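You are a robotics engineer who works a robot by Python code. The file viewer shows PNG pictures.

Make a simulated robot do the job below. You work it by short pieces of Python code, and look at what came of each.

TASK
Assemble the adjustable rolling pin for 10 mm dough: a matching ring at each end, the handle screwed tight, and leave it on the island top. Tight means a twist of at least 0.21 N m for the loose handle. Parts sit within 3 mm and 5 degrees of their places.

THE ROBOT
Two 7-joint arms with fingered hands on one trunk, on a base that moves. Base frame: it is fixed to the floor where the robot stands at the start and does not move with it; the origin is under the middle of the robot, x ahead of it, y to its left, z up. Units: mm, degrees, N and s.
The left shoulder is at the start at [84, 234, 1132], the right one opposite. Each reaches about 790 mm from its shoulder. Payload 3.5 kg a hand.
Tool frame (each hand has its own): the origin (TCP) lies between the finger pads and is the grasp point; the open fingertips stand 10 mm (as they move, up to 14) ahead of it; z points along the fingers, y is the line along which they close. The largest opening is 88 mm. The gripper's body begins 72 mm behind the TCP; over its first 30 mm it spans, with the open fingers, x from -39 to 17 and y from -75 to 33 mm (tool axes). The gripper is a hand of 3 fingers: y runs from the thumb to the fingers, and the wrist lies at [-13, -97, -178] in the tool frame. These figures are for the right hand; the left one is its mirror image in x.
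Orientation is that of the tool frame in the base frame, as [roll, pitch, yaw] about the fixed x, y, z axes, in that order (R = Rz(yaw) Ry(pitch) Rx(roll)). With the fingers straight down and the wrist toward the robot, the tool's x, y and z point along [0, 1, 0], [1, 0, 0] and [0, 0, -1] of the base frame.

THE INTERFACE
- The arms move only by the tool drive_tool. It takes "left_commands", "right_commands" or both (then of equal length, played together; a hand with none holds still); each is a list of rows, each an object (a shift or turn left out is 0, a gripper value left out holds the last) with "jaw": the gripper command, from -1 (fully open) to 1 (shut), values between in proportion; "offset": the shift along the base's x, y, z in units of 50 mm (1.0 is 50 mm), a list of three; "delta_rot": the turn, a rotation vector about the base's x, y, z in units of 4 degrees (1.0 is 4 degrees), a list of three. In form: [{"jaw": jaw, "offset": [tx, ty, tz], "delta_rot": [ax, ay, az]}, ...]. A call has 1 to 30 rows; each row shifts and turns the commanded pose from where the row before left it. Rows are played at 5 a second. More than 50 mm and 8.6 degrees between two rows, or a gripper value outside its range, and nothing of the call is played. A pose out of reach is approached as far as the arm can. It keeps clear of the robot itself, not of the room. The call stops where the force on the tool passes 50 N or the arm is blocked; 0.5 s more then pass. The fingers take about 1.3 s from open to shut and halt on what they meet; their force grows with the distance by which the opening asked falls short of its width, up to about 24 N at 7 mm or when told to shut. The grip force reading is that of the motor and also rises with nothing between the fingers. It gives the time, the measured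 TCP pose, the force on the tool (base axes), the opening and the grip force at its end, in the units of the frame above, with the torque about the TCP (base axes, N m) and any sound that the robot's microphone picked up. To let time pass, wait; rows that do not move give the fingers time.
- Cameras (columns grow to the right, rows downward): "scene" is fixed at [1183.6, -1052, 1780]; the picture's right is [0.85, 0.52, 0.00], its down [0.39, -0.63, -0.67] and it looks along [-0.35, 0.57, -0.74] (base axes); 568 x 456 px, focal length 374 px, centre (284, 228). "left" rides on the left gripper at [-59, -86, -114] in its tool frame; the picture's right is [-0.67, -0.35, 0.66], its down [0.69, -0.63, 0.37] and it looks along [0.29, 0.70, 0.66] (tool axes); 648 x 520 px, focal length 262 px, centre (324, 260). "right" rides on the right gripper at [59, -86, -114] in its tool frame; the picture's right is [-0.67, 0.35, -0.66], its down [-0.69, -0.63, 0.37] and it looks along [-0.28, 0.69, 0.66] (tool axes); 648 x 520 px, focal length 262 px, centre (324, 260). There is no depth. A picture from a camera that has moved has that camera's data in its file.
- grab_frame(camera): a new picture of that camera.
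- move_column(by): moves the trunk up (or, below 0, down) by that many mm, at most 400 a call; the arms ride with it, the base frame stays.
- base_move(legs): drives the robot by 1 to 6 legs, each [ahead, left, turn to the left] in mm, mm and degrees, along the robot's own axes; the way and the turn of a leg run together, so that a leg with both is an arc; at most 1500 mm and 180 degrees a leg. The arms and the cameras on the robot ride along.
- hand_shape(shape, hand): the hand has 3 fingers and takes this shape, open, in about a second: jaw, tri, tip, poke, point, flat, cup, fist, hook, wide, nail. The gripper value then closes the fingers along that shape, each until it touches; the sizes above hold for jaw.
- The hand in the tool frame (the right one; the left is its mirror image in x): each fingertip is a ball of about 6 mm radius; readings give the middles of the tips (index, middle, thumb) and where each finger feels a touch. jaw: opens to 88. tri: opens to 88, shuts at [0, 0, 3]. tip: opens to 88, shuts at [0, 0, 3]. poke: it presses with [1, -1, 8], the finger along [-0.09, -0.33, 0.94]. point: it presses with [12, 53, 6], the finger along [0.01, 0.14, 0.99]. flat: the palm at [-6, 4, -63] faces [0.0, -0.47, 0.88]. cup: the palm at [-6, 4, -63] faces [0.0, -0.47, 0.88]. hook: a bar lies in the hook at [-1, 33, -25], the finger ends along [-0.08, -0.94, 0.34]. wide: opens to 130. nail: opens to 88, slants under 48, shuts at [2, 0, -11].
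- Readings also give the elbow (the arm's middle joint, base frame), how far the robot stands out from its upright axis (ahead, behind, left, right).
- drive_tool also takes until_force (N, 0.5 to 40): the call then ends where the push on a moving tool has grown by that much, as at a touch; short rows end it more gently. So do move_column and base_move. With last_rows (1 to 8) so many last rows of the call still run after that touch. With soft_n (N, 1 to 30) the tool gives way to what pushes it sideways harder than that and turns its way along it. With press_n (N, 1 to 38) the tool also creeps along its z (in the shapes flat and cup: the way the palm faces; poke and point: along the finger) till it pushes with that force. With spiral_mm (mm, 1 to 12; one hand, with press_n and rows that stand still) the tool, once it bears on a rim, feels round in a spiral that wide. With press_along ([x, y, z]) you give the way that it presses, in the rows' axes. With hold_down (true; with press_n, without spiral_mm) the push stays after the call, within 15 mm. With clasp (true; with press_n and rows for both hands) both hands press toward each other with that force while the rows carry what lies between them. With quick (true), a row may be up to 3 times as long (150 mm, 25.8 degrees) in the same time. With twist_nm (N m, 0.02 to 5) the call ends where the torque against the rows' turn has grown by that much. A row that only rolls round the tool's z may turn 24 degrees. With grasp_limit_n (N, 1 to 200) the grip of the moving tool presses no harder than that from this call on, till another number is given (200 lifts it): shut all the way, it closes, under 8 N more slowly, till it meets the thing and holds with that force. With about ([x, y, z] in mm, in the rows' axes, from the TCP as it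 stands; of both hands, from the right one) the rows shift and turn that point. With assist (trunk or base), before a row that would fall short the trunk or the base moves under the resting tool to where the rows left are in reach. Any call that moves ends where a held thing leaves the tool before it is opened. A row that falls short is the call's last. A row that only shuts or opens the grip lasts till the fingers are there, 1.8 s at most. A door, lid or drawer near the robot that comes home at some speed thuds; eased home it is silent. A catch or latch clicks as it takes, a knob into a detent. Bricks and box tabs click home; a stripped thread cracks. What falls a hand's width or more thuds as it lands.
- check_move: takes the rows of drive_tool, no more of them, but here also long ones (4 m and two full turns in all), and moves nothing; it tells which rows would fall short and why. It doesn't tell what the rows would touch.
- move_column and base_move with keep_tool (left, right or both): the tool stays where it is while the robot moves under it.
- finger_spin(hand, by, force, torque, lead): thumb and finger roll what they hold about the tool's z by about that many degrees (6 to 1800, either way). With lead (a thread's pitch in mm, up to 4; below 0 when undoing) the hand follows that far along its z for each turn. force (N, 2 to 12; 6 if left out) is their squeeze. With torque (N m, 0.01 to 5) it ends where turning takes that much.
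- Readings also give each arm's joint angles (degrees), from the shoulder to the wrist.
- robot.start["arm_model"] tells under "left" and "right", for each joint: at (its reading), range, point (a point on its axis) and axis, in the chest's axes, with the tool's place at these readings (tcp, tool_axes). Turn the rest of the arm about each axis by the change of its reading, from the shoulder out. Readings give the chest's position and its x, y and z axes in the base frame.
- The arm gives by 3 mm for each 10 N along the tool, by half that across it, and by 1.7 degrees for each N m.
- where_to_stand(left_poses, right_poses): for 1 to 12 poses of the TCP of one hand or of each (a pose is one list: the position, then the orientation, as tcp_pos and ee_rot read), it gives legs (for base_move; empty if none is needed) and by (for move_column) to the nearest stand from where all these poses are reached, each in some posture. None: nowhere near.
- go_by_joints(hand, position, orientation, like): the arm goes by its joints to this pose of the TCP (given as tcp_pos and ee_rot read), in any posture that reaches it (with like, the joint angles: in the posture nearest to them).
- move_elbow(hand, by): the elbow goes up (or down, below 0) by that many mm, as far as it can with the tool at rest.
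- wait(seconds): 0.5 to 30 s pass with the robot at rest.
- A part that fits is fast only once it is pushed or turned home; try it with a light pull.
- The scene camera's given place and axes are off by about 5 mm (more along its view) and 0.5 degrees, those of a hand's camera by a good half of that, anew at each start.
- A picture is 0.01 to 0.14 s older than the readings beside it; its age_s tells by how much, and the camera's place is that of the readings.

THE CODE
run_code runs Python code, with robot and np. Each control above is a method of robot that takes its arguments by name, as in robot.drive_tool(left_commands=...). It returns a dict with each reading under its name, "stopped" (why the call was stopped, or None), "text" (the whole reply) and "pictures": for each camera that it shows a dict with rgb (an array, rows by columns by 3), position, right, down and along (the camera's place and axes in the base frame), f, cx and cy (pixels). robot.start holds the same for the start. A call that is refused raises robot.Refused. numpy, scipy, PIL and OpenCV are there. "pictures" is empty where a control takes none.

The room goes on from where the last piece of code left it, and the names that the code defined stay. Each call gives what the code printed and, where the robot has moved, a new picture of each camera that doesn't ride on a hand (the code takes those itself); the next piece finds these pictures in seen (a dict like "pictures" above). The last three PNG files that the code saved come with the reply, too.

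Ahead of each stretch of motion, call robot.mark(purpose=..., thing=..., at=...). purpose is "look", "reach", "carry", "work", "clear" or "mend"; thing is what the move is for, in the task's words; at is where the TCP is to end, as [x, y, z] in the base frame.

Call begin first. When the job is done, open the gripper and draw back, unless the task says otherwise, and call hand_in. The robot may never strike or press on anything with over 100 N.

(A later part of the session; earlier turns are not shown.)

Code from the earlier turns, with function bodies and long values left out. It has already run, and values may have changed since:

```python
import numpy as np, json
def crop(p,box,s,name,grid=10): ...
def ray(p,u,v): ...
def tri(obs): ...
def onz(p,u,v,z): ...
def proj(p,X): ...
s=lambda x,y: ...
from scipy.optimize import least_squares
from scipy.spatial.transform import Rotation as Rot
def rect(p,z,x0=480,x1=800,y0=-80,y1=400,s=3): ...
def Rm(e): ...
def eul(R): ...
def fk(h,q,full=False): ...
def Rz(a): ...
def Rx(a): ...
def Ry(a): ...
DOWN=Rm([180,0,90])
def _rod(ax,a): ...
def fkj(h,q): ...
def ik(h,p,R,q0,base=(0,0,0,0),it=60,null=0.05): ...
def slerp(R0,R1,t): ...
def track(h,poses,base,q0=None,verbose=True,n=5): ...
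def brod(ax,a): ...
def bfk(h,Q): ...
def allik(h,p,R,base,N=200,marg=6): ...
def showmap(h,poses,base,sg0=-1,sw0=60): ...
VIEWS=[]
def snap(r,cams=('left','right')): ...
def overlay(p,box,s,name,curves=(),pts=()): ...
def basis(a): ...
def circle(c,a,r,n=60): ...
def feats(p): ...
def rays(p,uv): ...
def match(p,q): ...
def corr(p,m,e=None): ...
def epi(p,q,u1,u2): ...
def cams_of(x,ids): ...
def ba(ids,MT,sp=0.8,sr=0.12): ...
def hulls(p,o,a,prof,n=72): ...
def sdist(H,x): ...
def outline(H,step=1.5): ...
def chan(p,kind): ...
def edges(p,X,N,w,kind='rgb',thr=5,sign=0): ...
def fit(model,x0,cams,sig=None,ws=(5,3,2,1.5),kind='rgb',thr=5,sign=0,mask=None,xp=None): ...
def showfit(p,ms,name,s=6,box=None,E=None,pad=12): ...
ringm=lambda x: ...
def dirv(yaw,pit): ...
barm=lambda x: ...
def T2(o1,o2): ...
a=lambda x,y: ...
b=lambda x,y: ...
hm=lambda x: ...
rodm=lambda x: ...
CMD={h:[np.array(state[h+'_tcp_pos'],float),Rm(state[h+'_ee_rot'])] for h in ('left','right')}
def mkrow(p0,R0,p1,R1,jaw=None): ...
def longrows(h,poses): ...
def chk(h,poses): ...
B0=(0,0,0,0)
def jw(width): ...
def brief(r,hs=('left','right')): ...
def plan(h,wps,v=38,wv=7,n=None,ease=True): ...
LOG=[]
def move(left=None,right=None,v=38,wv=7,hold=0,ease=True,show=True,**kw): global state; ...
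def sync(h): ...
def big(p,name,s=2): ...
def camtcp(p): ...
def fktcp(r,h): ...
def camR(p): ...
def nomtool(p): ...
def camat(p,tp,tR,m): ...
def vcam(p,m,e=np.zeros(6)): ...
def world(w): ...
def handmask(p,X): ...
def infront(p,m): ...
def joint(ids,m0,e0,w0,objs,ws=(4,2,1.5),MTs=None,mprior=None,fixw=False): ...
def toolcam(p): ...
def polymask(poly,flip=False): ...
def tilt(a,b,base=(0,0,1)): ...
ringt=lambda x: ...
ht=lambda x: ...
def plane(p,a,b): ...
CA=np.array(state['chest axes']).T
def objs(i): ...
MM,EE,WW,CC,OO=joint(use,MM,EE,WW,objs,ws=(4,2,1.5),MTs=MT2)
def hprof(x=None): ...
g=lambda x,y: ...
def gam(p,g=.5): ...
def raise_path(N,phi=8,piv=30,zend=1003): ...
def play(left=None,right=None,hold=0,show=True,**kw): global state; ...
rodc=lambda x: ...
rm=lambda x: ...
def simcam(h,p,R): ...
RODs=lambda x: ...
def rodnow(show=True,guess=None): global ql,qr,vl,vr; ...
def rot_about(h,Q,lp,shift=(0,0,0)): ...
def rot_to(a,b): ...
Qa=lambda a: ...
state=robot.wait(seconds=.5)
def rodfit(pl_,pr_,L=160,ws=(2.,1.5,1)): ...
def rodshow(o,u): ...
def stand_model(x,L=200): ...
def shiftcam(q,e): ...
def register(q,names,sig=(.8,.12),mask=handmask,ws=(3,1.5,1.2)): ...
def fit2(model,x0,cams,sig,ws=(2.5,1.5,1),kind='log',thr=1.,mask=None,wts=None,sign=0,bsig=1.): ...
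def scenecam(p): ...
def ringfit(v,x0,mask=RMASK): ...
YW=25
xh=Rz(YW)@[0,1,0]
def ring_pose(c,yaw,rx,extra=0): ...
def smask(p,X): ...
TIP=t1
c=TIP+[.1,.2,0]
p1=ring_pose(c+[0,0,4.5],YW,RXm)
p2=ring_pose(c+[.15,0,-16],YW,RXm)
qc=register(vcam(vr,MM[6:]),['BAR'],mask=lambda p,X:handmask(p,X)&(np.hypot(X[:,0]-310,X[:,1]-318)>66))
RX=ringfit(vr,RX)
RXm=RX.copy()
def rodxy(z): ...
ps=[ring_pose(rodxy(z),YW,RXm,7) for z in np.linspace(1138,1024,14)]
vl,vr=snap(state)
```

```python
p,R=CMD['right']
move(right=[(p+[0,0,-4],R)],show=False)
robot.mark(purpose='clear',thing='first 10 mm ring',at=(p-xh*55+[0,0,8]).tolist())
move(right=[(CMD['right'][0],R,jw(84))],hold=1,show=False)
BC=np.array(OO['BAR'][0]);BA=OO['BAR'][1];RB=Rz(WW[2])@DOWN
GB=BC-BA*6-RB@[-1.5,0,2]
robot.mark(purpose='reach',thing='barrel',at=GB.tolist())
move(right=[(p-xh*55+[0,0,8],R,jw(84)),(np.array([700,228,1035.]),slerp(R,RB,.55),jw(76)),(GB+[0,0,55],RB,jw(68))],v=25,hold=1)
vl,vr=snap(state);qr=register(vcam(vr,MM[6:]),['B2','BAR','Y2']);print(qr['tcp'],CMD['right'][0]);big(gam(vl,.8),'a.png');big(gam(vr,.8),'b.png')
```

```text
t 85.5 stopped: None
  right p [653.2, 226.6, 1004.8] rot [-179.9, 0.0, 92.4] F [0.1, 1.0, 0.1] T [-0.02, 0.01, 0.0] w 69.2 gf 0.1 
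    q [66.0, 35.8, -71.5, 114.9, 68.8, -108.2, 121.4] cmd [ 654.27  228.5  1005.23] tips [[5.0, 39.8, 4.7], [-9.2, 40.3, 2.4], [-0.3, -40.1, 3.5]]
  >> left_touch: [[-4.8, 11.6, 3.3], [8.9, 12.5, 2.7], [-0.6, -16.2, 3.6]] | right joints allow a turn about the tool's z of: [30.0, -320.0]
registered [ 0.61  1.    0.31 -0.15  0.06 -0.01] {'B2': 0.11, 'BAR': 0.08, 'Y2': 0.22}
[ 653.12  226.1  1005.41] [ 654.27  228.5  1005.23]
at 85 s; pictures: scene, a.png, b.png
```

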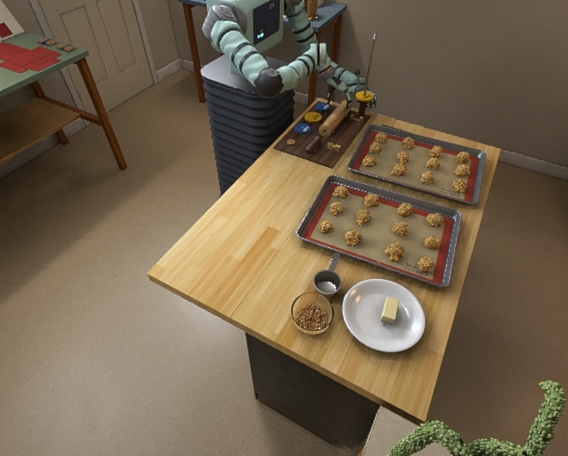

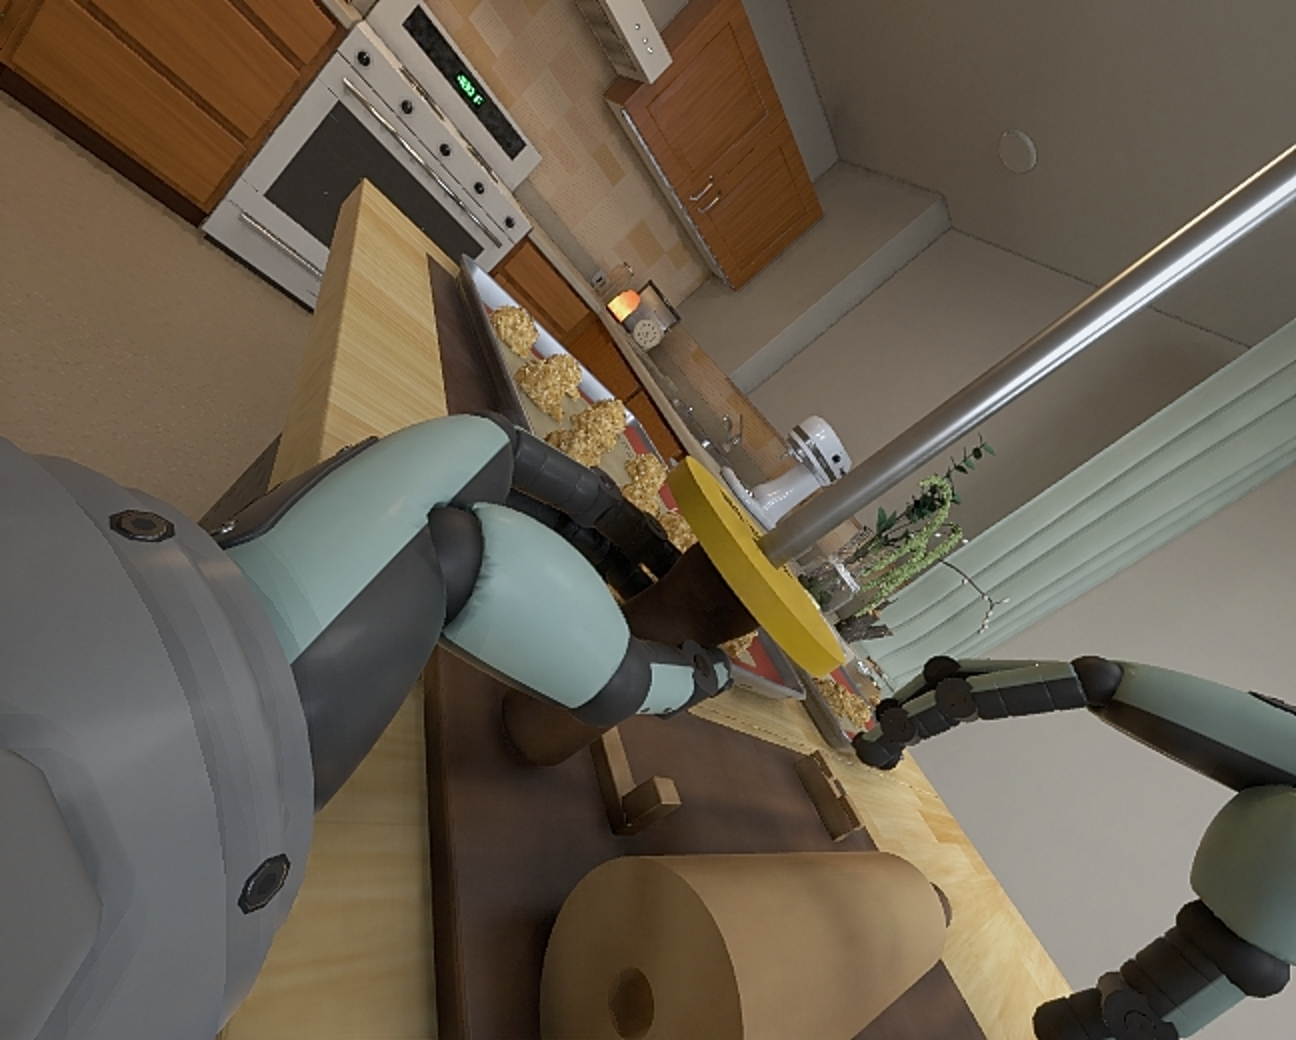

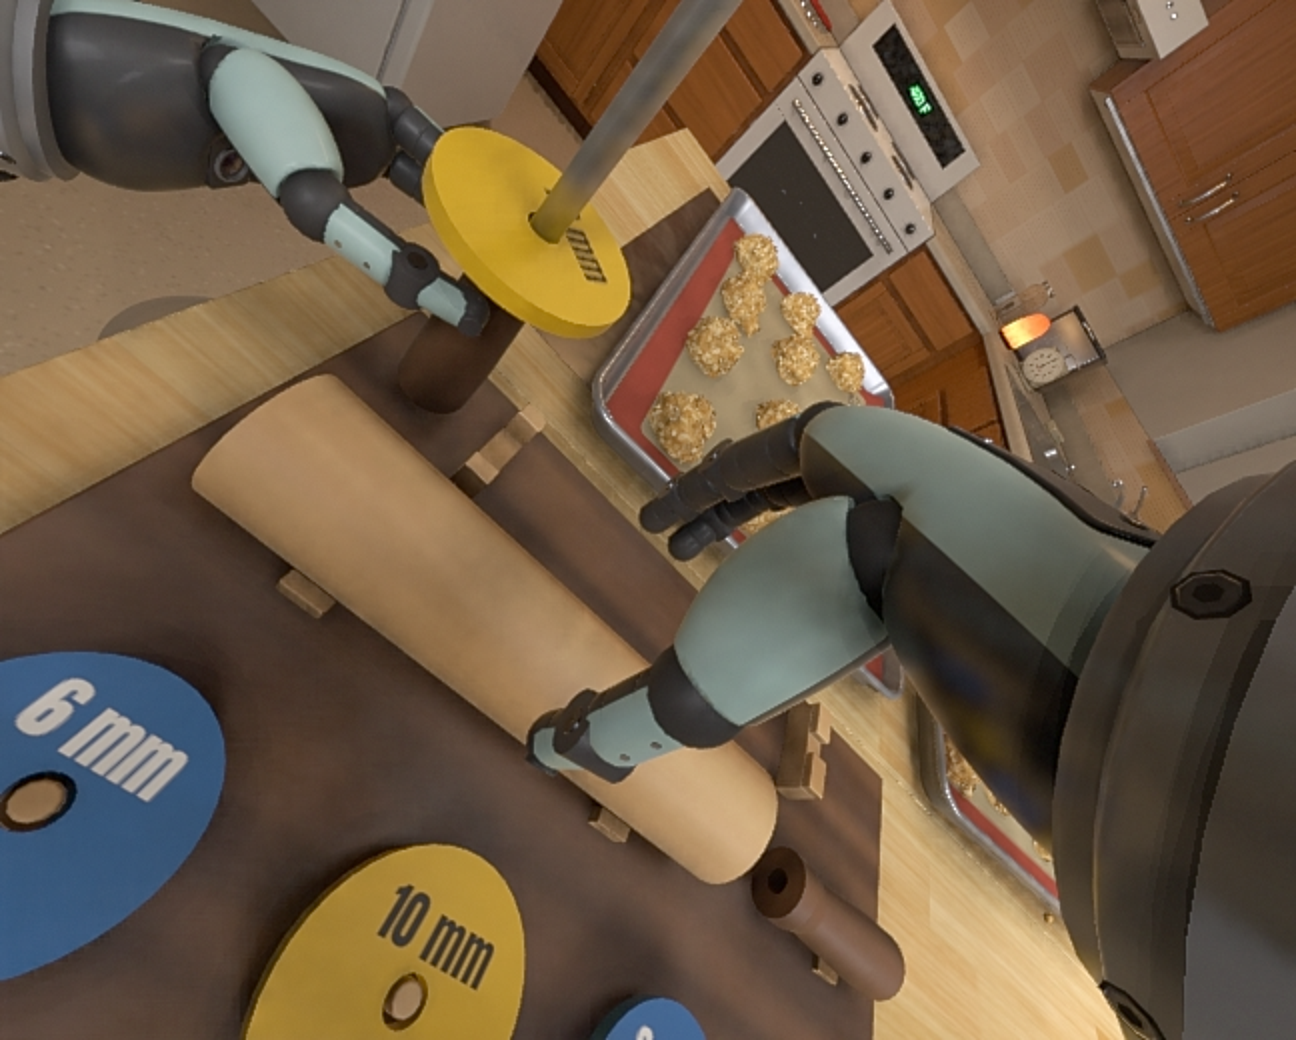

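```python
CMD['right']=[qr['tcp'].copy(),qr['R'].copy()]
move(right=[(GB+[0,0,20],RB,jw(64)),(GB,RB,jw(62))],v=16)
move(right=[(GB,RB,jw(30))],hold=3,grasp_limit_n=13)
robot.mark(purpose='carry',thing='barrel',at=[724,323,1385])
move(right=[(GB+[0,0,14],RB),(GB+[-4,-32,55],RB)],v=10,hold=1)
vr=snap(state,('right',))[0]
bart=lambda x:(x[:3],Rot.from_rotvec(np.radians([0,x[3],x[4]])).apply([1,0,0]),[(-110,25),(110,25)])
BMASK=polymask([(648,225),(420,195),(330,245),(312,265),(320,295),(310,325),(280,335),(272,360),(300,380),(360,385),(440,335),(530,430),(540,520),(648,520)])
def barfit(v,x0,ws=(5,3,1.5,1.2),mask=None,sig=[4,4,4,5,5]):
    x,res,E=fit(bart,x0,[toolcam(v)],sig=sig,ws=ws,thr=2.,mask=mask or BMASK);print('barrel in tool',x,res)
    showfit(toolcam(v),[bart(x)],'a.png',E=E[0],s=4,pad=25);return x
BX=barfit(vr,[-7.5,0,2,0,0])
```

```text
t 87.0 stopped: None
  right p [654.5, 229.8, 951.8] rot [179.9, 0.0, 92.6] F [0.2, 0.1, -0.5] T [0.0, 0.01, 0.02] w 63.6 gf 0.0 
    q [60.7, 33.0, -75.0, 109.5, 58.1, -101.3, 118.4] cmd [654.27 228.5  950.23] tips [[4.7, 37.1, 3.8], [-9.3, 36.9, 2.8], [-0.4, -37.8, 2.6]]
  >> left_touch: [[-6.3, 12.0, 3.6], [9.1, 13.5, 2.7], [-1.1, -15.7, 3.2]] | right joints allow a turn about the tool's z of: [40.0, -310.0]
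t 88.6 stopped: None
  right p [653.9, 229.5, 951.8] rot [179.9, -0.1, 92.6] F [0.2, 0.8, -0.1] T [-0.01, -0.04, 0.05] w 42.7 gf 12.5 
    q [60.6, 32.9, -75.1, 109.5, 58.0, -101.3, 118.5] cmd [654.27 228.5  950.23] tips [[4.8, 27.4, 3.8], [-8.5, 26.3, 2.9], [-1.6, -29.2, 2.3]]
  >> left_mean force: [0.27, 0.03, 2.94] | left_touch: [[-4.6, 13.0, 3.9], [8.9, 12.5, 2.7], [-2.0, -16.2, 2.2]] | right_mean force: [0.29, -0.13, 0.19] | right_touch: [[5.3, 24.4, 4.0], [-9.2, 23.8, 3.4], [-0.6, -26.1, 0.1]] | right joints allow a turn about the tool's z of: [40.0, -310.0]
t 90.8 stopped: None
  right p [650.6, 196.5, 1007.2] rot [179.9, -0.1, 92.6] F [-0.2, 0.2, -1.6] T [0.02, -0.03, 0.03] w 42.5 gf 12.9 
    q [63.3, 41.1, -70.0, 119.1, 67.5, -106.5, 119.2] cmd [ 650.27  196.5  1005.23] tips [[4.8, 27.4, 3.8], [-9.3, 27.1, 3.9], [-0.4, -28.3, 1.9]]
  >> left_touch: [[-5.0, 12.8, 3.5], [8.9, 12.7, 3.5], [-1.4, -16.0, 3.6]] | right_touch: [[4.9, 24.3, 4.3], [-9.2, 23.4, 3.9], [-0.8, -24.7, 1.6]] | right joints allow a turn about the tool's z of: [30.0, -310.0]
barrel in tool [-10.57   0.72  -2.42   2.83  -0.45] [0.68]
at 91 s; pictures: scene, a.png
```

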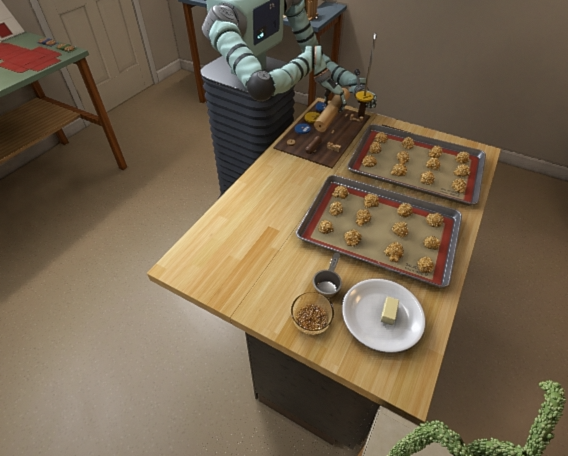

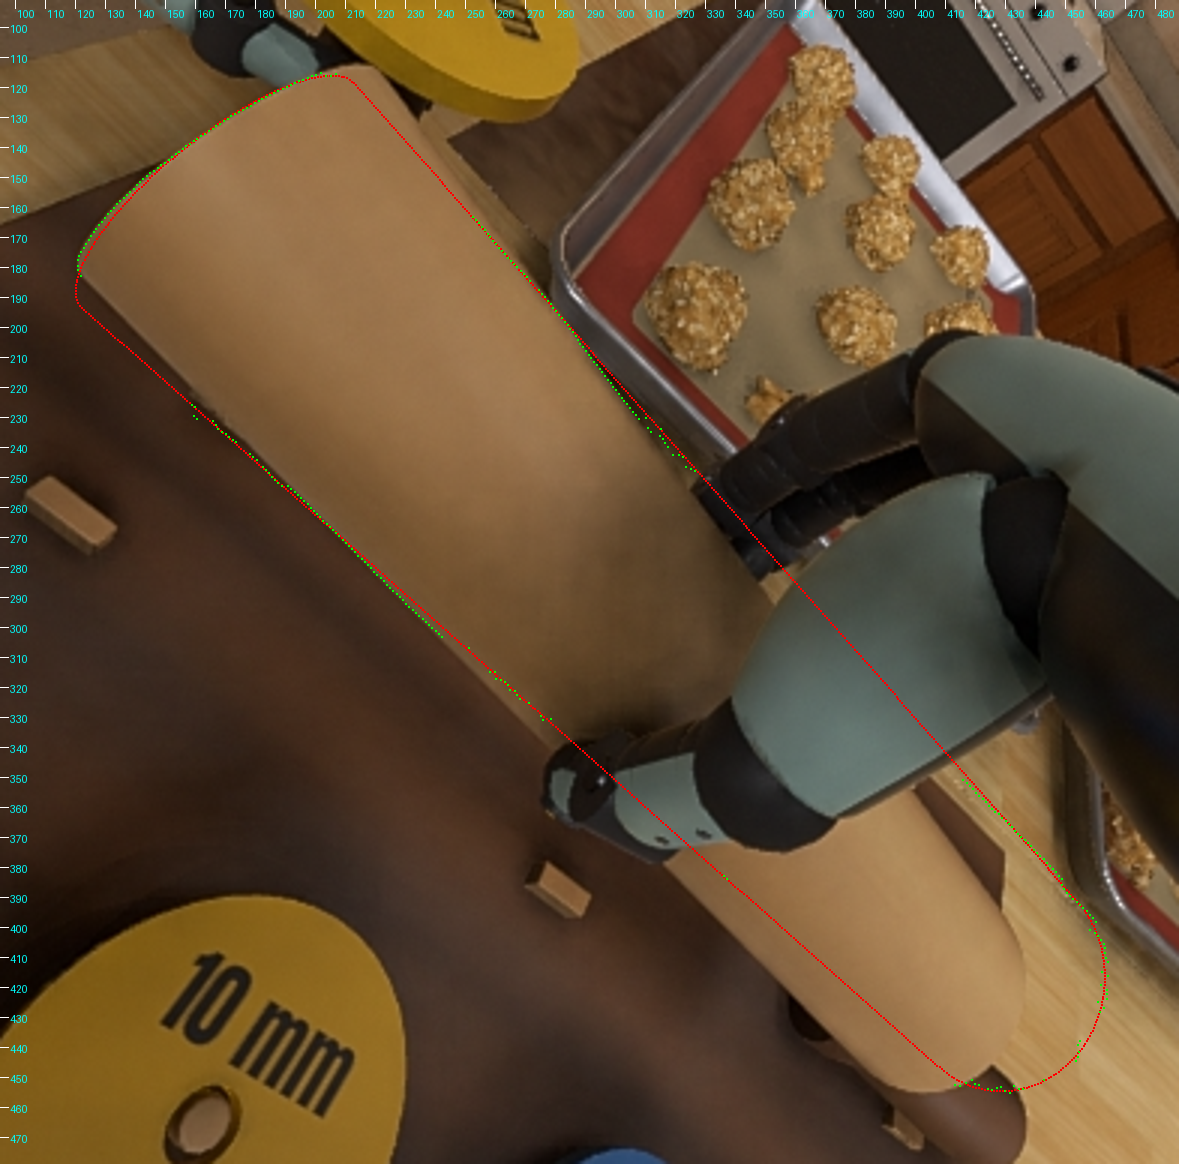

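```python
pts_=np.array([(121,180),(217,113),(170,239),(230,294),(275,333),(320,382),(380,443),(405,455),(436,415),(420,381),(400,356),(345,287),(290,205),(250,160),(160,143)],float)
def seedfit(v,model,x0,pts_,sig):
    tc=v if 'rgb' in v and 'nt' not in v and 'tcp' in v else v
    f=lambda x:np.r_[sdist(hulls(v,*model(x)),pts_),(x-np.array(x0))/sig];return least_squares(f,np.array(x0,float)).x
x=seedfit(toolcam(vr),bart,[-8,0,3,10,0],pts_,np.array([5,5,5,10,10]));print(x)
BX=barfit(vr,x,ws=(2.5,1.5,1.2))
q=vcam(vr,MM[6:]);c,a_,_=bart(BX);print('ends',q['tcp']+q['R']@(c-a_*110),q['tcp']+q['R']@(c+a_*110))
```

```text
[-10.07  -0.74   4.41   8.91  -0.18]
barrel in tool [-8.96 -0.33  4.33  8.49  0.75] [0.09]
ends [653.45  78.7  986.01] [ 646.68  296.14 1018.79]
at 91 s; pictures: a.png
```

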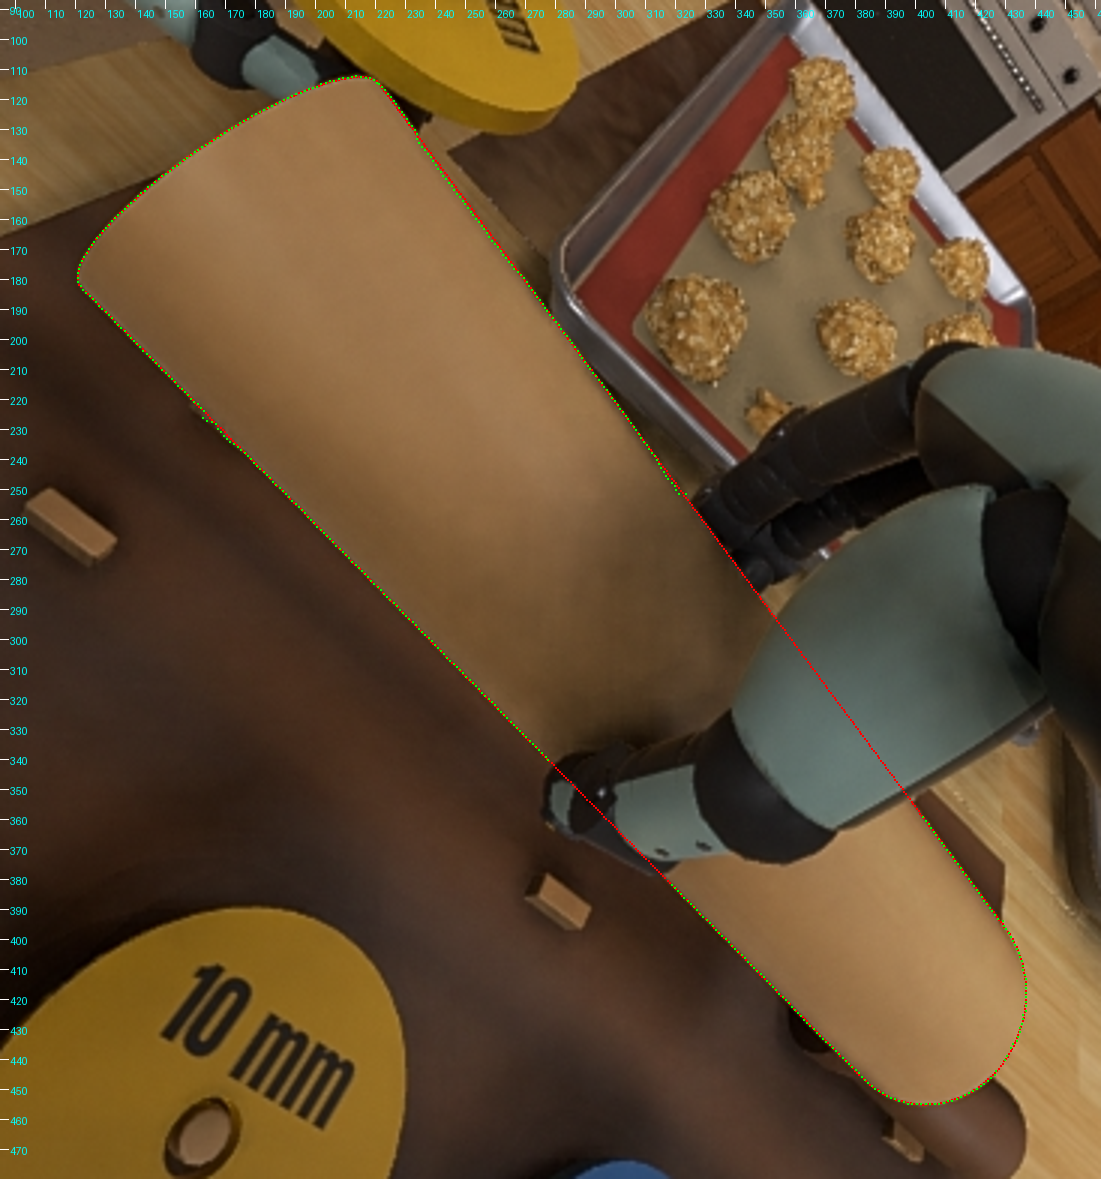

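```python
def bar_pose(bottom,yaw,bx,up=(0,0,1)):
    c,a_,_=bart(bx);R0=Rz(yaw)@Rx(90-bx[3])@DOWN;R=rot_to(R0@a_,up)@R0
    return (np.array(bottom,float)-R@(c-a_*110),R)
def swivel(r,h):
    pp,Rt,J,pts=fkj(h,r[h+'_joint angles']);sh,el,wr=[CA@pts[i] for i in (1,3,5)]
    u=wr-sh;u/=np.linalg.norm(u);dn=np.array([0,0,-1.])+u*u[2];dn/=np.linalg.norm(dn);sd=np.cross(dn,u)*(1 if h=='right' else -1);v=el-sh
    return np.degrees(np.arctan2(v@sd,v@dn))
print([round(swivel(r,'right')) for r in LOG[-14:]])
for yaw in (-25,-12,0,12,25):
    for zb in (1262,1140,1020):
        p,R=bar_pose([724,323,zb],yaw,BX);Q,sw=allik('right',p,R,B0,500,marg=3);m=Q[:,5]<0;Q=Q[m];sw=sw[m]
        print(yaw,zb,[(Q[np.argmin(abs(sw-s0))][3:].round().astype(int).tolist() if np.min(abs(sw-s0))<6 else None) for s0 in (50,70,90,105)])
```

```text
[80, 81, 73, 76, 79, 79, 72, 69, 69, 69, 79, 77, 77, 79]
-25 1262 [[114, 44, -92, 155], [114, 46, -85, 167], None, [115, 44, -68, -165]]
-25 1140 [[117, 25, -77, 155], [118, 25, -77, 169], [118, 25, -75, -168], [118, 24, -74, -152]]
-25 1020 [[111, 2, -60, 160], None, [112, 4, -72, -155], [112, 6, -76, -143]]
-12 1262 [[110, 54, -73, 139], [111, 51, -61, 152], [111, 46, -51, 166], None]
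-12 1140 [[114, 36, -59, 137], [114, 29, -53, 157], None, [115, 11, -48, -160]]
-12 1020 [[108, 14, -40, 139], None, [109, -8, -46, -164], [109, -12, -52, -144]]
0 1262 [[104, 68, -58, 120], [105, 66, -44, 129], [105, 56, -29, 145], [105, 38, -20, 167]]
0 1140 [[107, 56, -46, 113], [108, 43, -33, 134], [108, 18, -25, 169], [109, -6, -25, -157]]
0 1020 [[101, 46, -28, 102], [102, 16, -20, 142], [102, -22, -23, -164], [102, -35, -31, -137]]
12 1262 [[95, 91, -53, 96], [96, 96, -35, 94], [96, 109, -16, 85], [96, 156, -6, 41]]
12 1140 [[98, 86, -43, 83], [99, 87, -24, 85], [99, 87, -9, 88], [99, -83, -7, -93]]
12 1020 [[92, 93, -29, 58], [93, 103, -13, 52], [93, -116, -6, -80], [93, -87, -20, -92]]
25 1262 [[82, 118, -58, 71], [83, 135, -42, 59], [83, 160, -32, 39], [83, -158, -30, 7]]
25 1140 [[86, 117, -51, 57], [86, 136, -35, 42], [86, 161, -27, 22], [87, -151, -26, -16]]
25 1020 [[79, 126, -45, 33], [80, 148, -33, 17], [80, -160, -28, -22], [80, -139, -31, -36]]
at 91 s; pictures: none, as the robot has not moved
```

```python
CMD['right']=[q['tcp'].copy(),q['R'].copy()]
YBAR=2;TIP=np.array([723.6,323.3,1258])
pe,Re=bar_pose(TIP+[40,-28,14],YBAR,BX)
R0=CMD['right'][1]
wps=[(np.array([660,190,1085.]),slerp(R0,Re,.28)),(np.array([700,200,1250.]),slerp(R0,Re,.75)),(pe+[-6,-45,4],Re),(pe,Re)]
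rows,_=plan('right',wps,v=30,wv=5);p,R=CMD['right'];c,a_,_=bart(BX);mn=[]
for r_ in rows:
    p=p+50*np.array(r_['offset']);R=Rot.from_rotvec(np.radians(4*np.array(r_['delta_rot']))).as_matrix()@R
    A_=p+(R@(c[:,None]+a_[:,None]*np.linspace(-110,110,23))).T;rod=np.array([rodxy(z) for z in np.linspace(1013,1258,25)])
    mn.append((round(np.min(np.linalg.norm(A_[:,None]-rod,axis=2))),round(A_[0,2])))
print(len(rows),mn)
print(robot.check_move(right_commands=longrows('right',wps+[bar_pose(TIP+[0,0,8],YBAR,BX),bar_pose([725,324,1140],YBAR,BX),bar_pose([725,324,1020],YBAR,BX)]))['text'])
move(right=wps,v=30,wv=5,hold=2)
vr=snap(state,('right',))[0];big(gam(vr,.8),'b.png')
BX=barfit(vr,BX)
```

```text
22 [(83, 988), (83, 992), (83, 998), (82, 1006), (82, 1014), (82, 1024), (82, 1034), (82, 1046), (82, 1059), (83, 1073), (86, 1089), (96, 1106), (107, 1124), (115, 1145), (120, 1173), (118, 1205), (110, 1236), (97, 1262), (86, 1275), (71, 1276), (55, 1273), (51, 1272)]
every row is in reach
right fingertips at the last pose, as now bent (base frame): [[752.0, 328.0, 1143.0], [752.0, 326.0, 1130.0], [696.0, 324.0, 1138.0]]
t 95.7 stopped: None
  right p [764.0, 292.7, 1391.4] rot [174.8, -81.2, 97.4] F [0.6, 0.1, -2.8] T [0.01, -0.01, -0.04] w 41.9 gf 13.1 
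    q [74.6, 40.8, -35.5, 95.0, 82.2, -45.6, 106.9] cmd [ 763.91  292.35 1391.51] tips [[5.3, 28.0, 3.0], [-9.3, 27.1, 3.9], [0.2, -28.6, 3.1]]
  >> left_mean force: [0.02, -0.36, 2.89] | left_touch: [[-4.8, 13.0, 3.7], [9.0, 12.8, 3.2], [-1.5, -15.8, 3.3]] | right_mean force: [-0.19, -0.33, -2.54] | right_touch: [[5.9, 22.8, 4.4], [-8.0, 22.9, 4.6], [0.4, -26.1, 2.1]] | right joints allow a turn about the tool's z of: [90.0, -30.0]
barrel in tool [-9.54 -0.5   4.24  7.    0.54] [0.05]
at 96 s; pictures: scene, b.png, a.png
```

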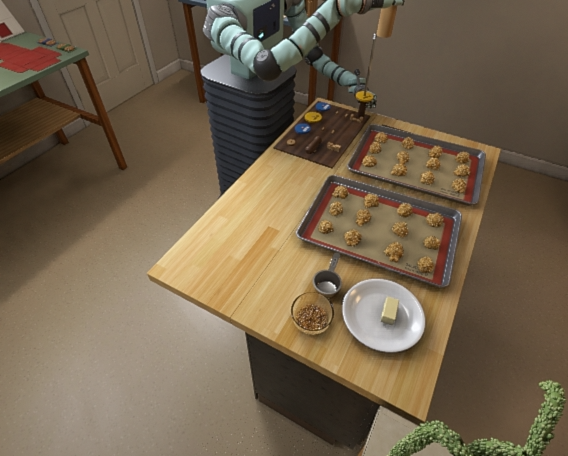

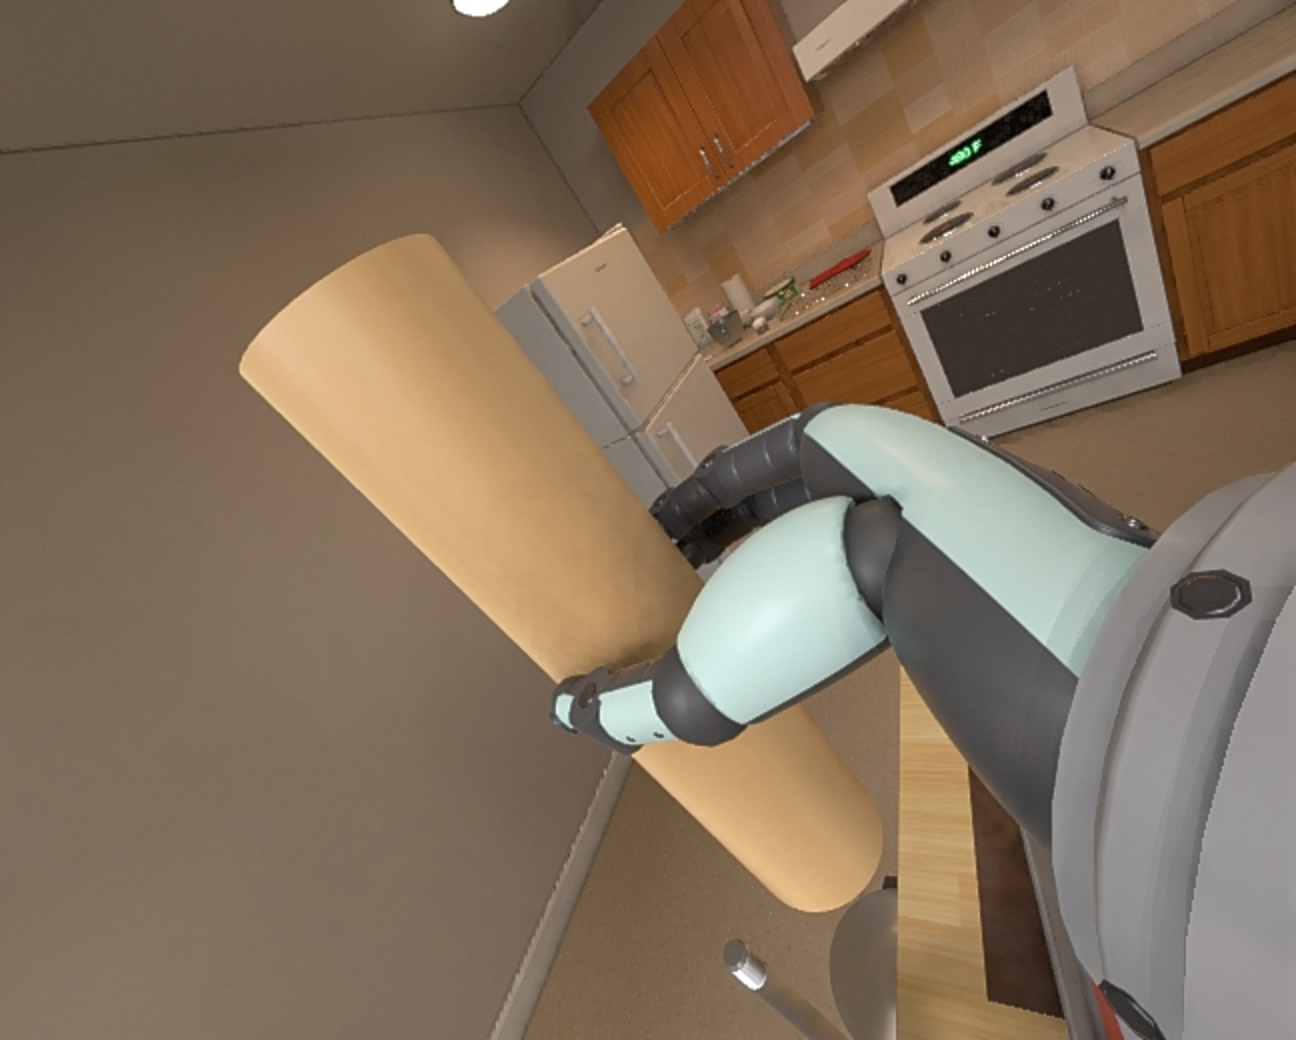

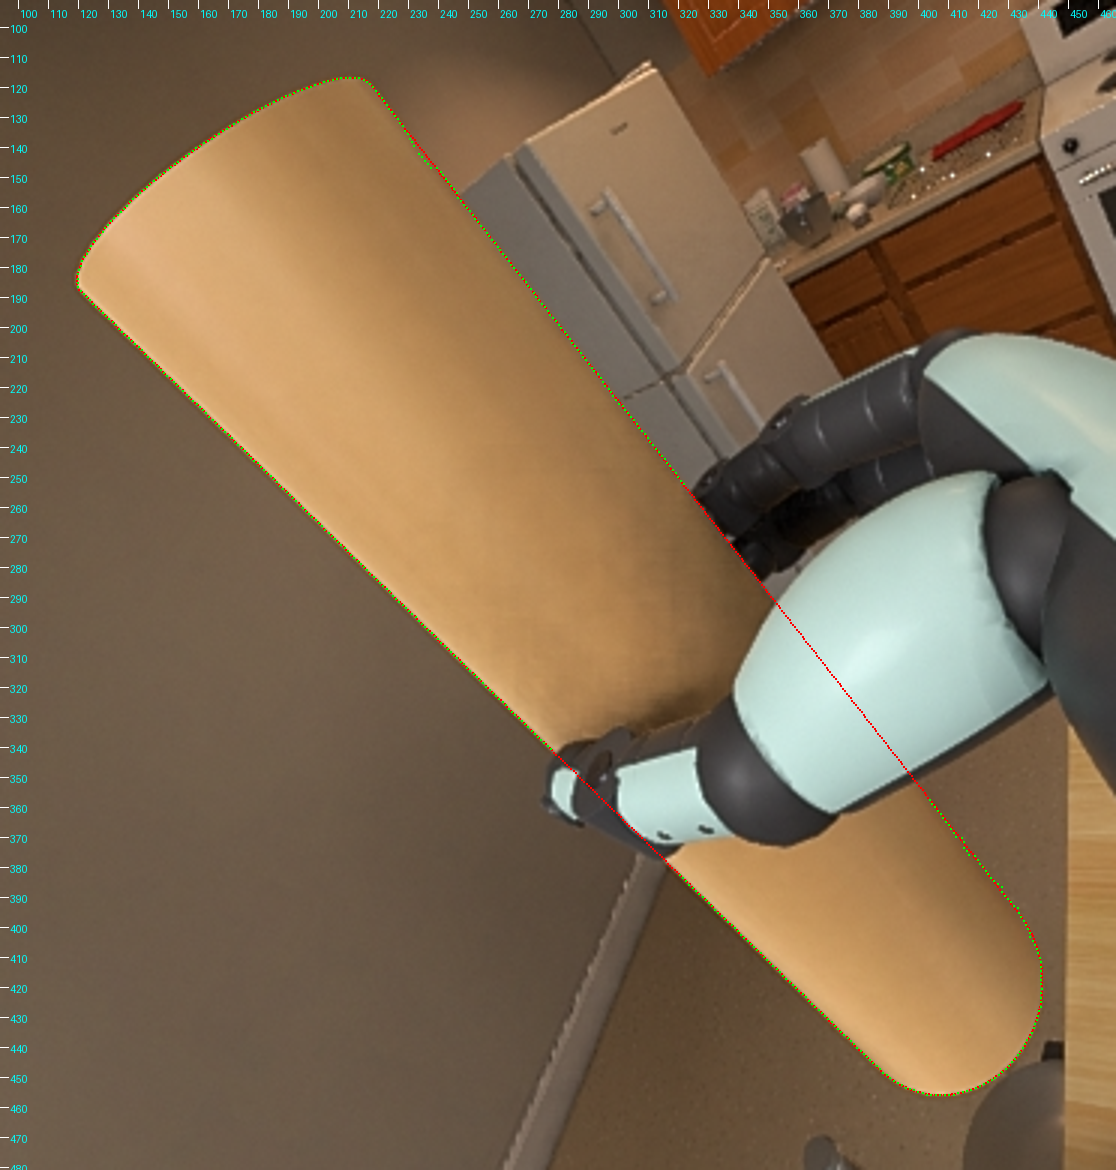

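```python
q=vcam(vr,MM[6:]);c,a_,_=bart(BX);print('bottom',q['tcp']+q['R']@(c-a_*110),'axis',q['R']@a_*100)
c_=proj(q,TIP)[0];bx=(int(c_[0])-16,int(c_[1])-14,int(c_[0])+24,int(c_[1])+26);print(c_,bx)
overlay(gam(q,.7),bx,22,'a.png',[circle(TIP,[0,0,1],3.5,100),circle(TIP-[0,0,1.5],[0,0,1],5,100),circle(TIP-[0,0,15.5],[0,0,1],5,100)],[TIP]);
# rod in the left camera, now and before
def leftline(v):
    tc=toolcam(v);o=np.array([-24.2,-2.4,4.4]);a,e1,e2=basis([-.99,-.05,.12]);e1=np.cross(a,o-tc['position']);e1/=np.linalg.norm(e1)
    m=lambda x:(o+e1*x[0],a+e1*x[1]/100,[(30,x[2]),(170,x[2])])
    x,res,E=fit(m,[0,0,4.8],[tc],sig=[3,3,1],kind='log',thr=1.,ws=(6,3,1.5),mask=lambda p,X:X[:,0]>430);return x,x[0]+x[1]*2.45,v['R']@e1
vl=snap(state,('left',))[0]
for v in [p for p in VIEWS if p['cam']=='left'][-5:]: print(v['id'],leftline(v))
```

```text
bottom [ 764.62  292.95 1270.11] axis [-0.59  3.09 99.95]
[365.09 477.98] (349, 463, 389, 503)
37 (array([ 0.21, -0.82,  4.54]), np.float64(-1.7877439458567606), array([0.81, 0.58, 0.  ]))
41 (array([-0.05, -0.57,  4.53]), np.float64(-1.4529669410237074), array([0.81, 0.58, 0.  ]))
47 (array([0.17, 0.03, 4.55]), np.float64(0.23266557630793516), array([0.81, 0.58, 0.01]))
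49 (array([ 0.1 , -0.14,  4.5 ]), np.float64(-0.23493086929769813), array([0.81, 0.58, 0.01]))
53 (array([0.24, 0.25, 4.52]), np.float64(0.8586810677203043), array([0.81, 0.58, 0.  ]))
at 96 s; pictures: a.png
```

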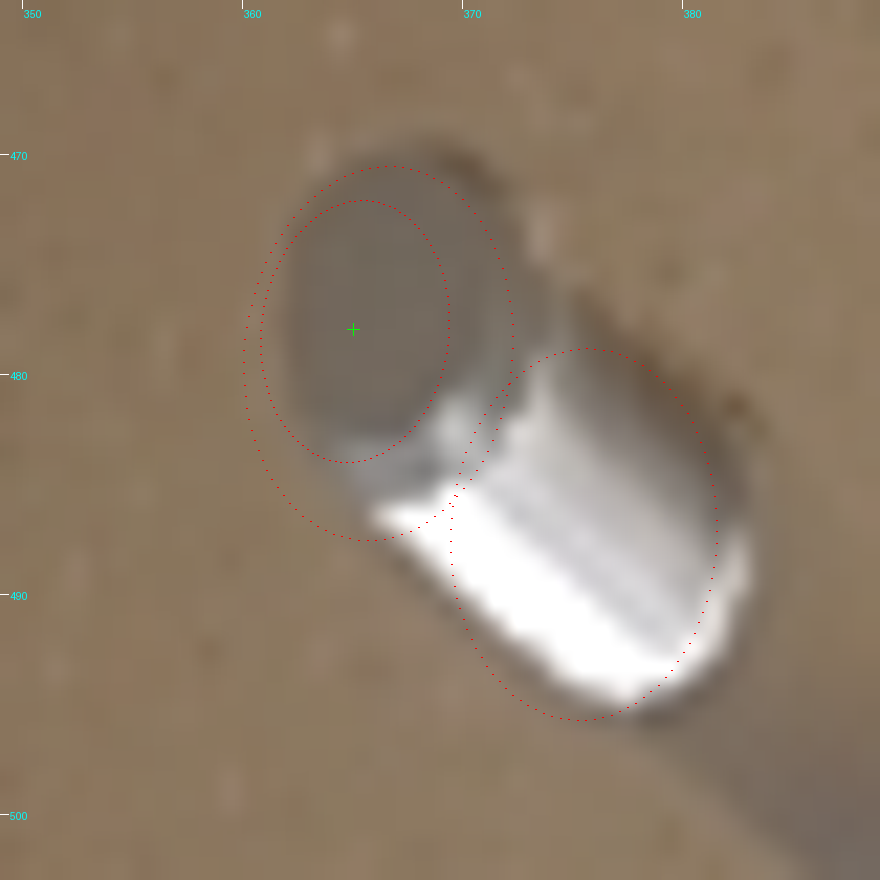

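```python
t1=onz(q,366.4,476.6,1258);print(t1,onz(q,366.4,476.6,1257))
TIP=np.r_[.75*t1[:2]+.25*np.array([724,325]),1258]
CMD['right']=[q['tcp'].copy(),q['R'].copy()]
robot.mark(purpose='work',thing='barrel onto the rod',at=[725,322,1140])
move(right=[bar_pose(TIP+[8,-6,10],YBAR,BX),bar_pose(TIP+[0,0,7],YBAR,BX)],v=12,hold=2)
vr=snap(state,('right',))[0];q=vcam(vr,MM[6:])
BX=barfit(vr,BX,ws=(3,1.5,1.2));c,a_,_=bart(BX);BOT=q['tcp']+q['R']@(c-a_*110);print('bottom',BOT,'axis',q['R']@a_*100,'tip',TIP)
showfit(gam(q,.7),[(TIP,[0,0,-1],[(0,5),(200,5)]),(BOT,q['R']@a_,[(0,25),(60,25)])],'b.png',s=8,box=(360,370,520,520))
```

```text
[ 724.64  322.52 1258.  ] [ 724.84  323.18 1257.  ]
t 97.6 stopped: None
  right p [723.5, 321.4, 1383.9] rot [175.2, -83.1, 96.9] F [0.4, 0.0, -2.6] T [-0.05, 0.01, -0.02] w 41.9 gf 12.7 
    q [72.3, 38.5, -35.3, 104.4, 69.7, -48.7, 122.3] cmd [ 724.99  320.11 1384.99] tips [[5.3, 28.0, 3.0], [-9.3, 27.1, 3.9], [-1.4, -29.0, 2.9]]
  >> left_mean force: [-0.12, -0.02, 2.88] | left_touch: [[-5.8, 12.6, 4.3], [8.6, 13.1, 3.4], [-1.2, -16.0, 3.2]] | right_mean force: [-0.34, 0.47, -2.93] | right_touch: [[4.8, 22.4, 3.5], [-9.1, 22.7, 4.1], [-0.8, -25.5, 2.3]] | right joints allow a turn about the tool's z of: [90.0, -170.0]
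barrel in tool [-9.79 -0.44  4.21  6.87  0.14] [0.05]
bottom [ 724.41  323.73 1263.54] axis [ -0.66   0.13 100.  ] tip [ 724.48  323.14 1258.  ]
at 98 s; pictures: scene, a.png, b.png
```

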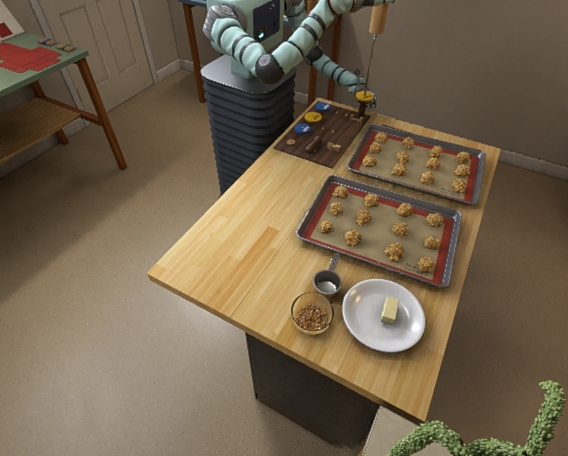

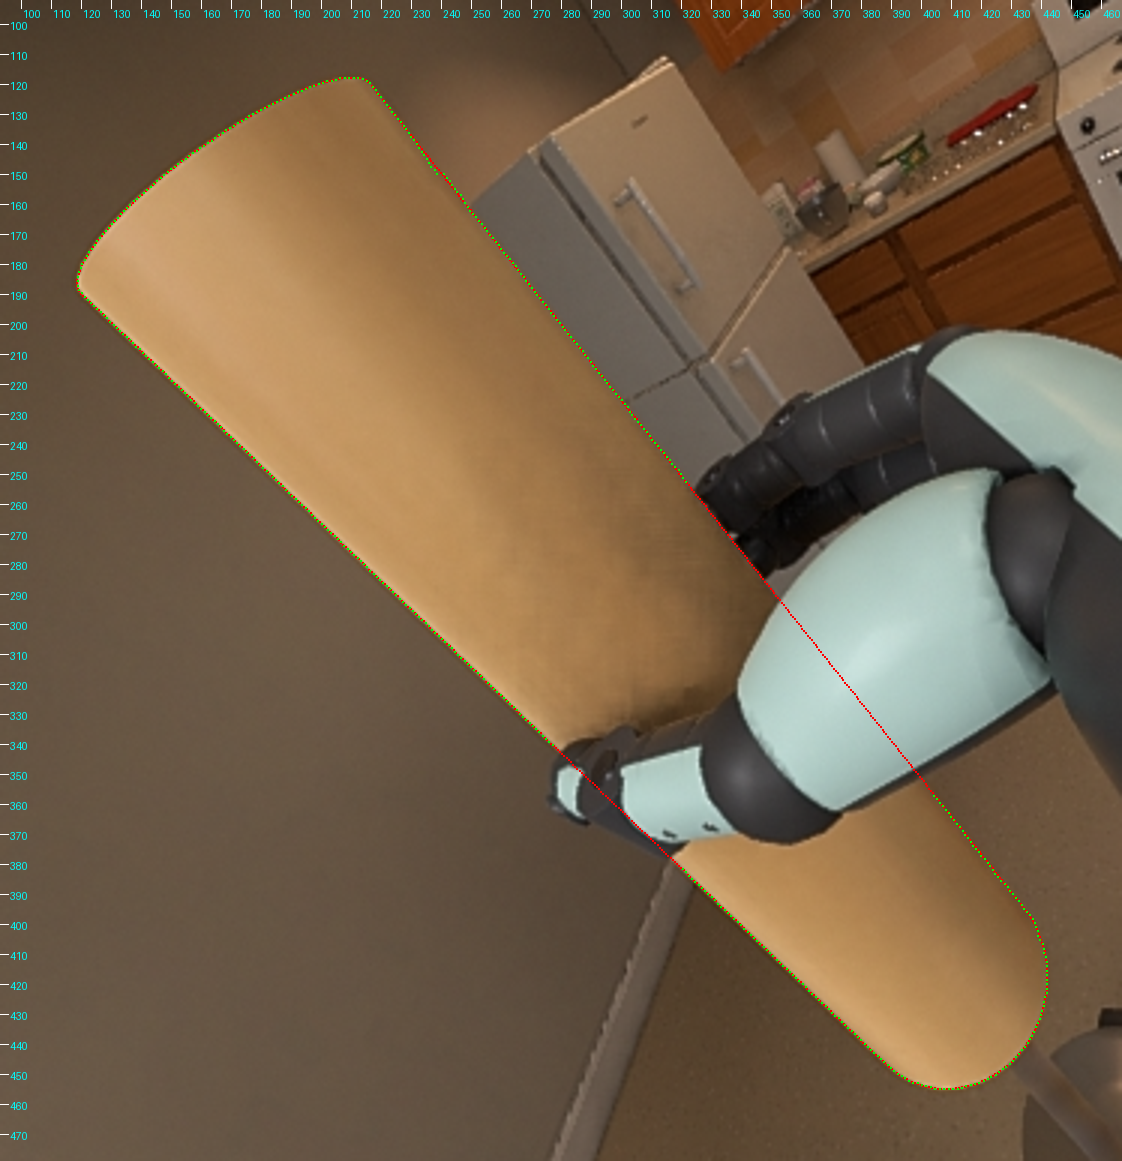

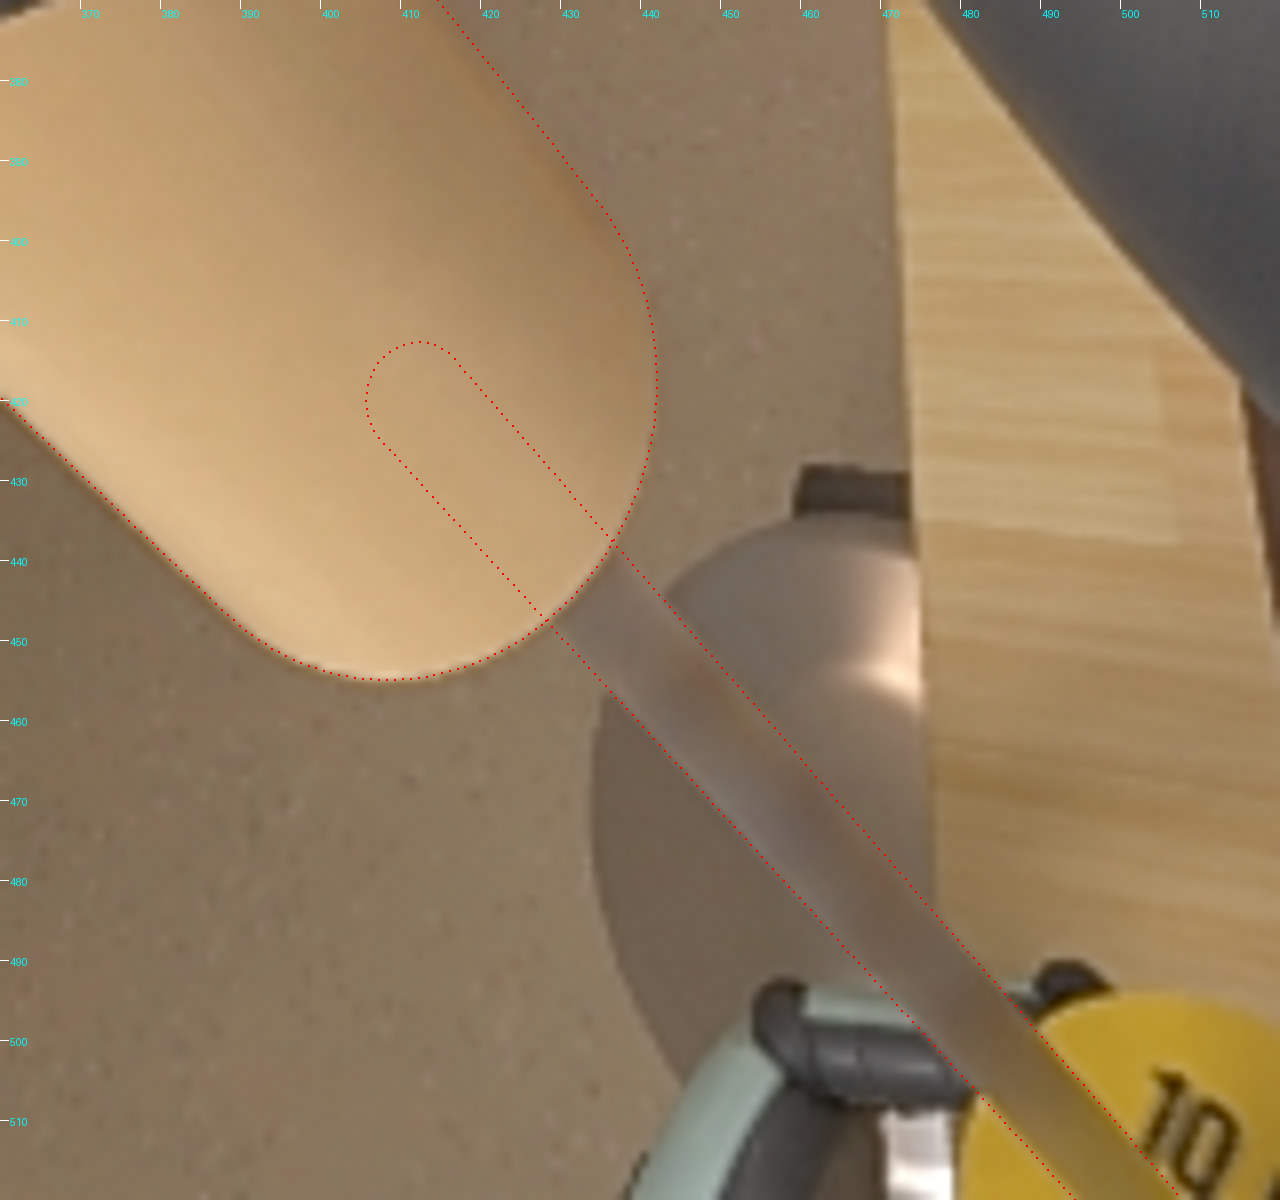

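```python
CMD['right']=[q['tcp'].copy(),q['R'].copy()]
ps=[bar_pose(np.r_[TIP[:2]+[.1,.2],z],YBAR,BX) for z in (1261.5,1259.5,1257.5,1255.5,1253,1250,1246,1241,1236,1231,1226)]
play(right=ps,until_force=2.5)
vr=snap(state,('right',))[0];q=vcam(vr,MM[6:])
BX=barfit(vr,BX,ws=(3,1.5,1.2));c,a_,_=bart(BX);BOT=q['tcp']+q['R']@(c-a_*110);print('bottom',BOT,'axis',q['R']@a_*100,'tip',TIP)
showfit(gam(q,.7),[(TIP,[0,0,-1],[(0,5),(200,5)]),(BOT,q['R']@a_,[(0,25),(60,25)])],'a.png',s=8,box=(360,370,520,520));brief(state,('left',))
```

```text
t 100.1 stopped: stopped in row 10 (right hand): the force on the tool changed by as much as was asked; the commanded pose now lies on the row's line, as far along as the tool got
  right p [726.1, 320.9, 1362.8] rot [177.8, -83.5, 93.7] F [-0.3, -0.1, -2.7] T [0.0, 0.04, 0.01] w 41.9 gf 13.4 
    q [69.1, 37.6, -35.5, 105.7, 66.2, -47.7, 122.7] cmd [ 726.1  320.9 1362.8] tips [[5.3, 28.0, 3.0], [-9.3, 26.4, 3.5], [-1.8, -29.1, 2.8]]
  >> left_touch: [[-5.2, 13.6, 4.0], [9.9, 12.3, 2.8], [-0.9, -15.9, 2.5]] | right_touch: [[4.8, 23.3, 4.2], [-10.2, 22.3, 3.8], [-1.9, -25.6, 1.6]] | right joints allow a turn about the tool's z of: [100.0, -360.0] | stopped in row 10 (right hand): the force on the tool changed by as much as was asked; the commanded pose now lies on the row's line, as far along as the tool got
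barrel in tool [-10.34  -0.26   4.07   6.22  -0.65] [0.05]
bottom [ 727.96  322.62 1241.3 ] axis [-1.53  0.55 99.99] tip [ 724.48  323.14 1258.  ]
t 100.1 stopped: stopped in row 10 (right hand): the force on the tool changed by as much as was asked; the commanded pose now lies on the row's line, as far along as the tool got
  left p [725.5, 325.0, 988.9] rot [-21.3, 82.5, -109.7] F [-0.2, 1.0, 0.0] T [-0.01, 0.03, -0.02] w 21.4 gf 12.9 
    q [16.3, 18.3, -18.8, 79.7, 132.8, -37.6, 5.0] cmd [726.68 324.6  987.09] tips [[-5.1, 15.8, 3.6], [9.2, 16.8, 3.2], [-0.1, -19.7, 2.0]]
  >> left_touch: [[-5.2, 13.6, 4.0], [9.9, 12.3, 2.8], [-0.9, -15.9, 2.5]] | right_touch: [[4.8, 23.3, 4.2], [-10.2, 22.3, 3.8], [-1.9, -25.6, 1.6]] | right joints allow a turn about the tool's z of: [100.0, -360.0] | stopped in row 10 (right hand): the force on the tool changed by as much as was asked; the commanded pose now lies on the row's line, as far along as the tool got
at 100 s; pictures: scene, a.png
```

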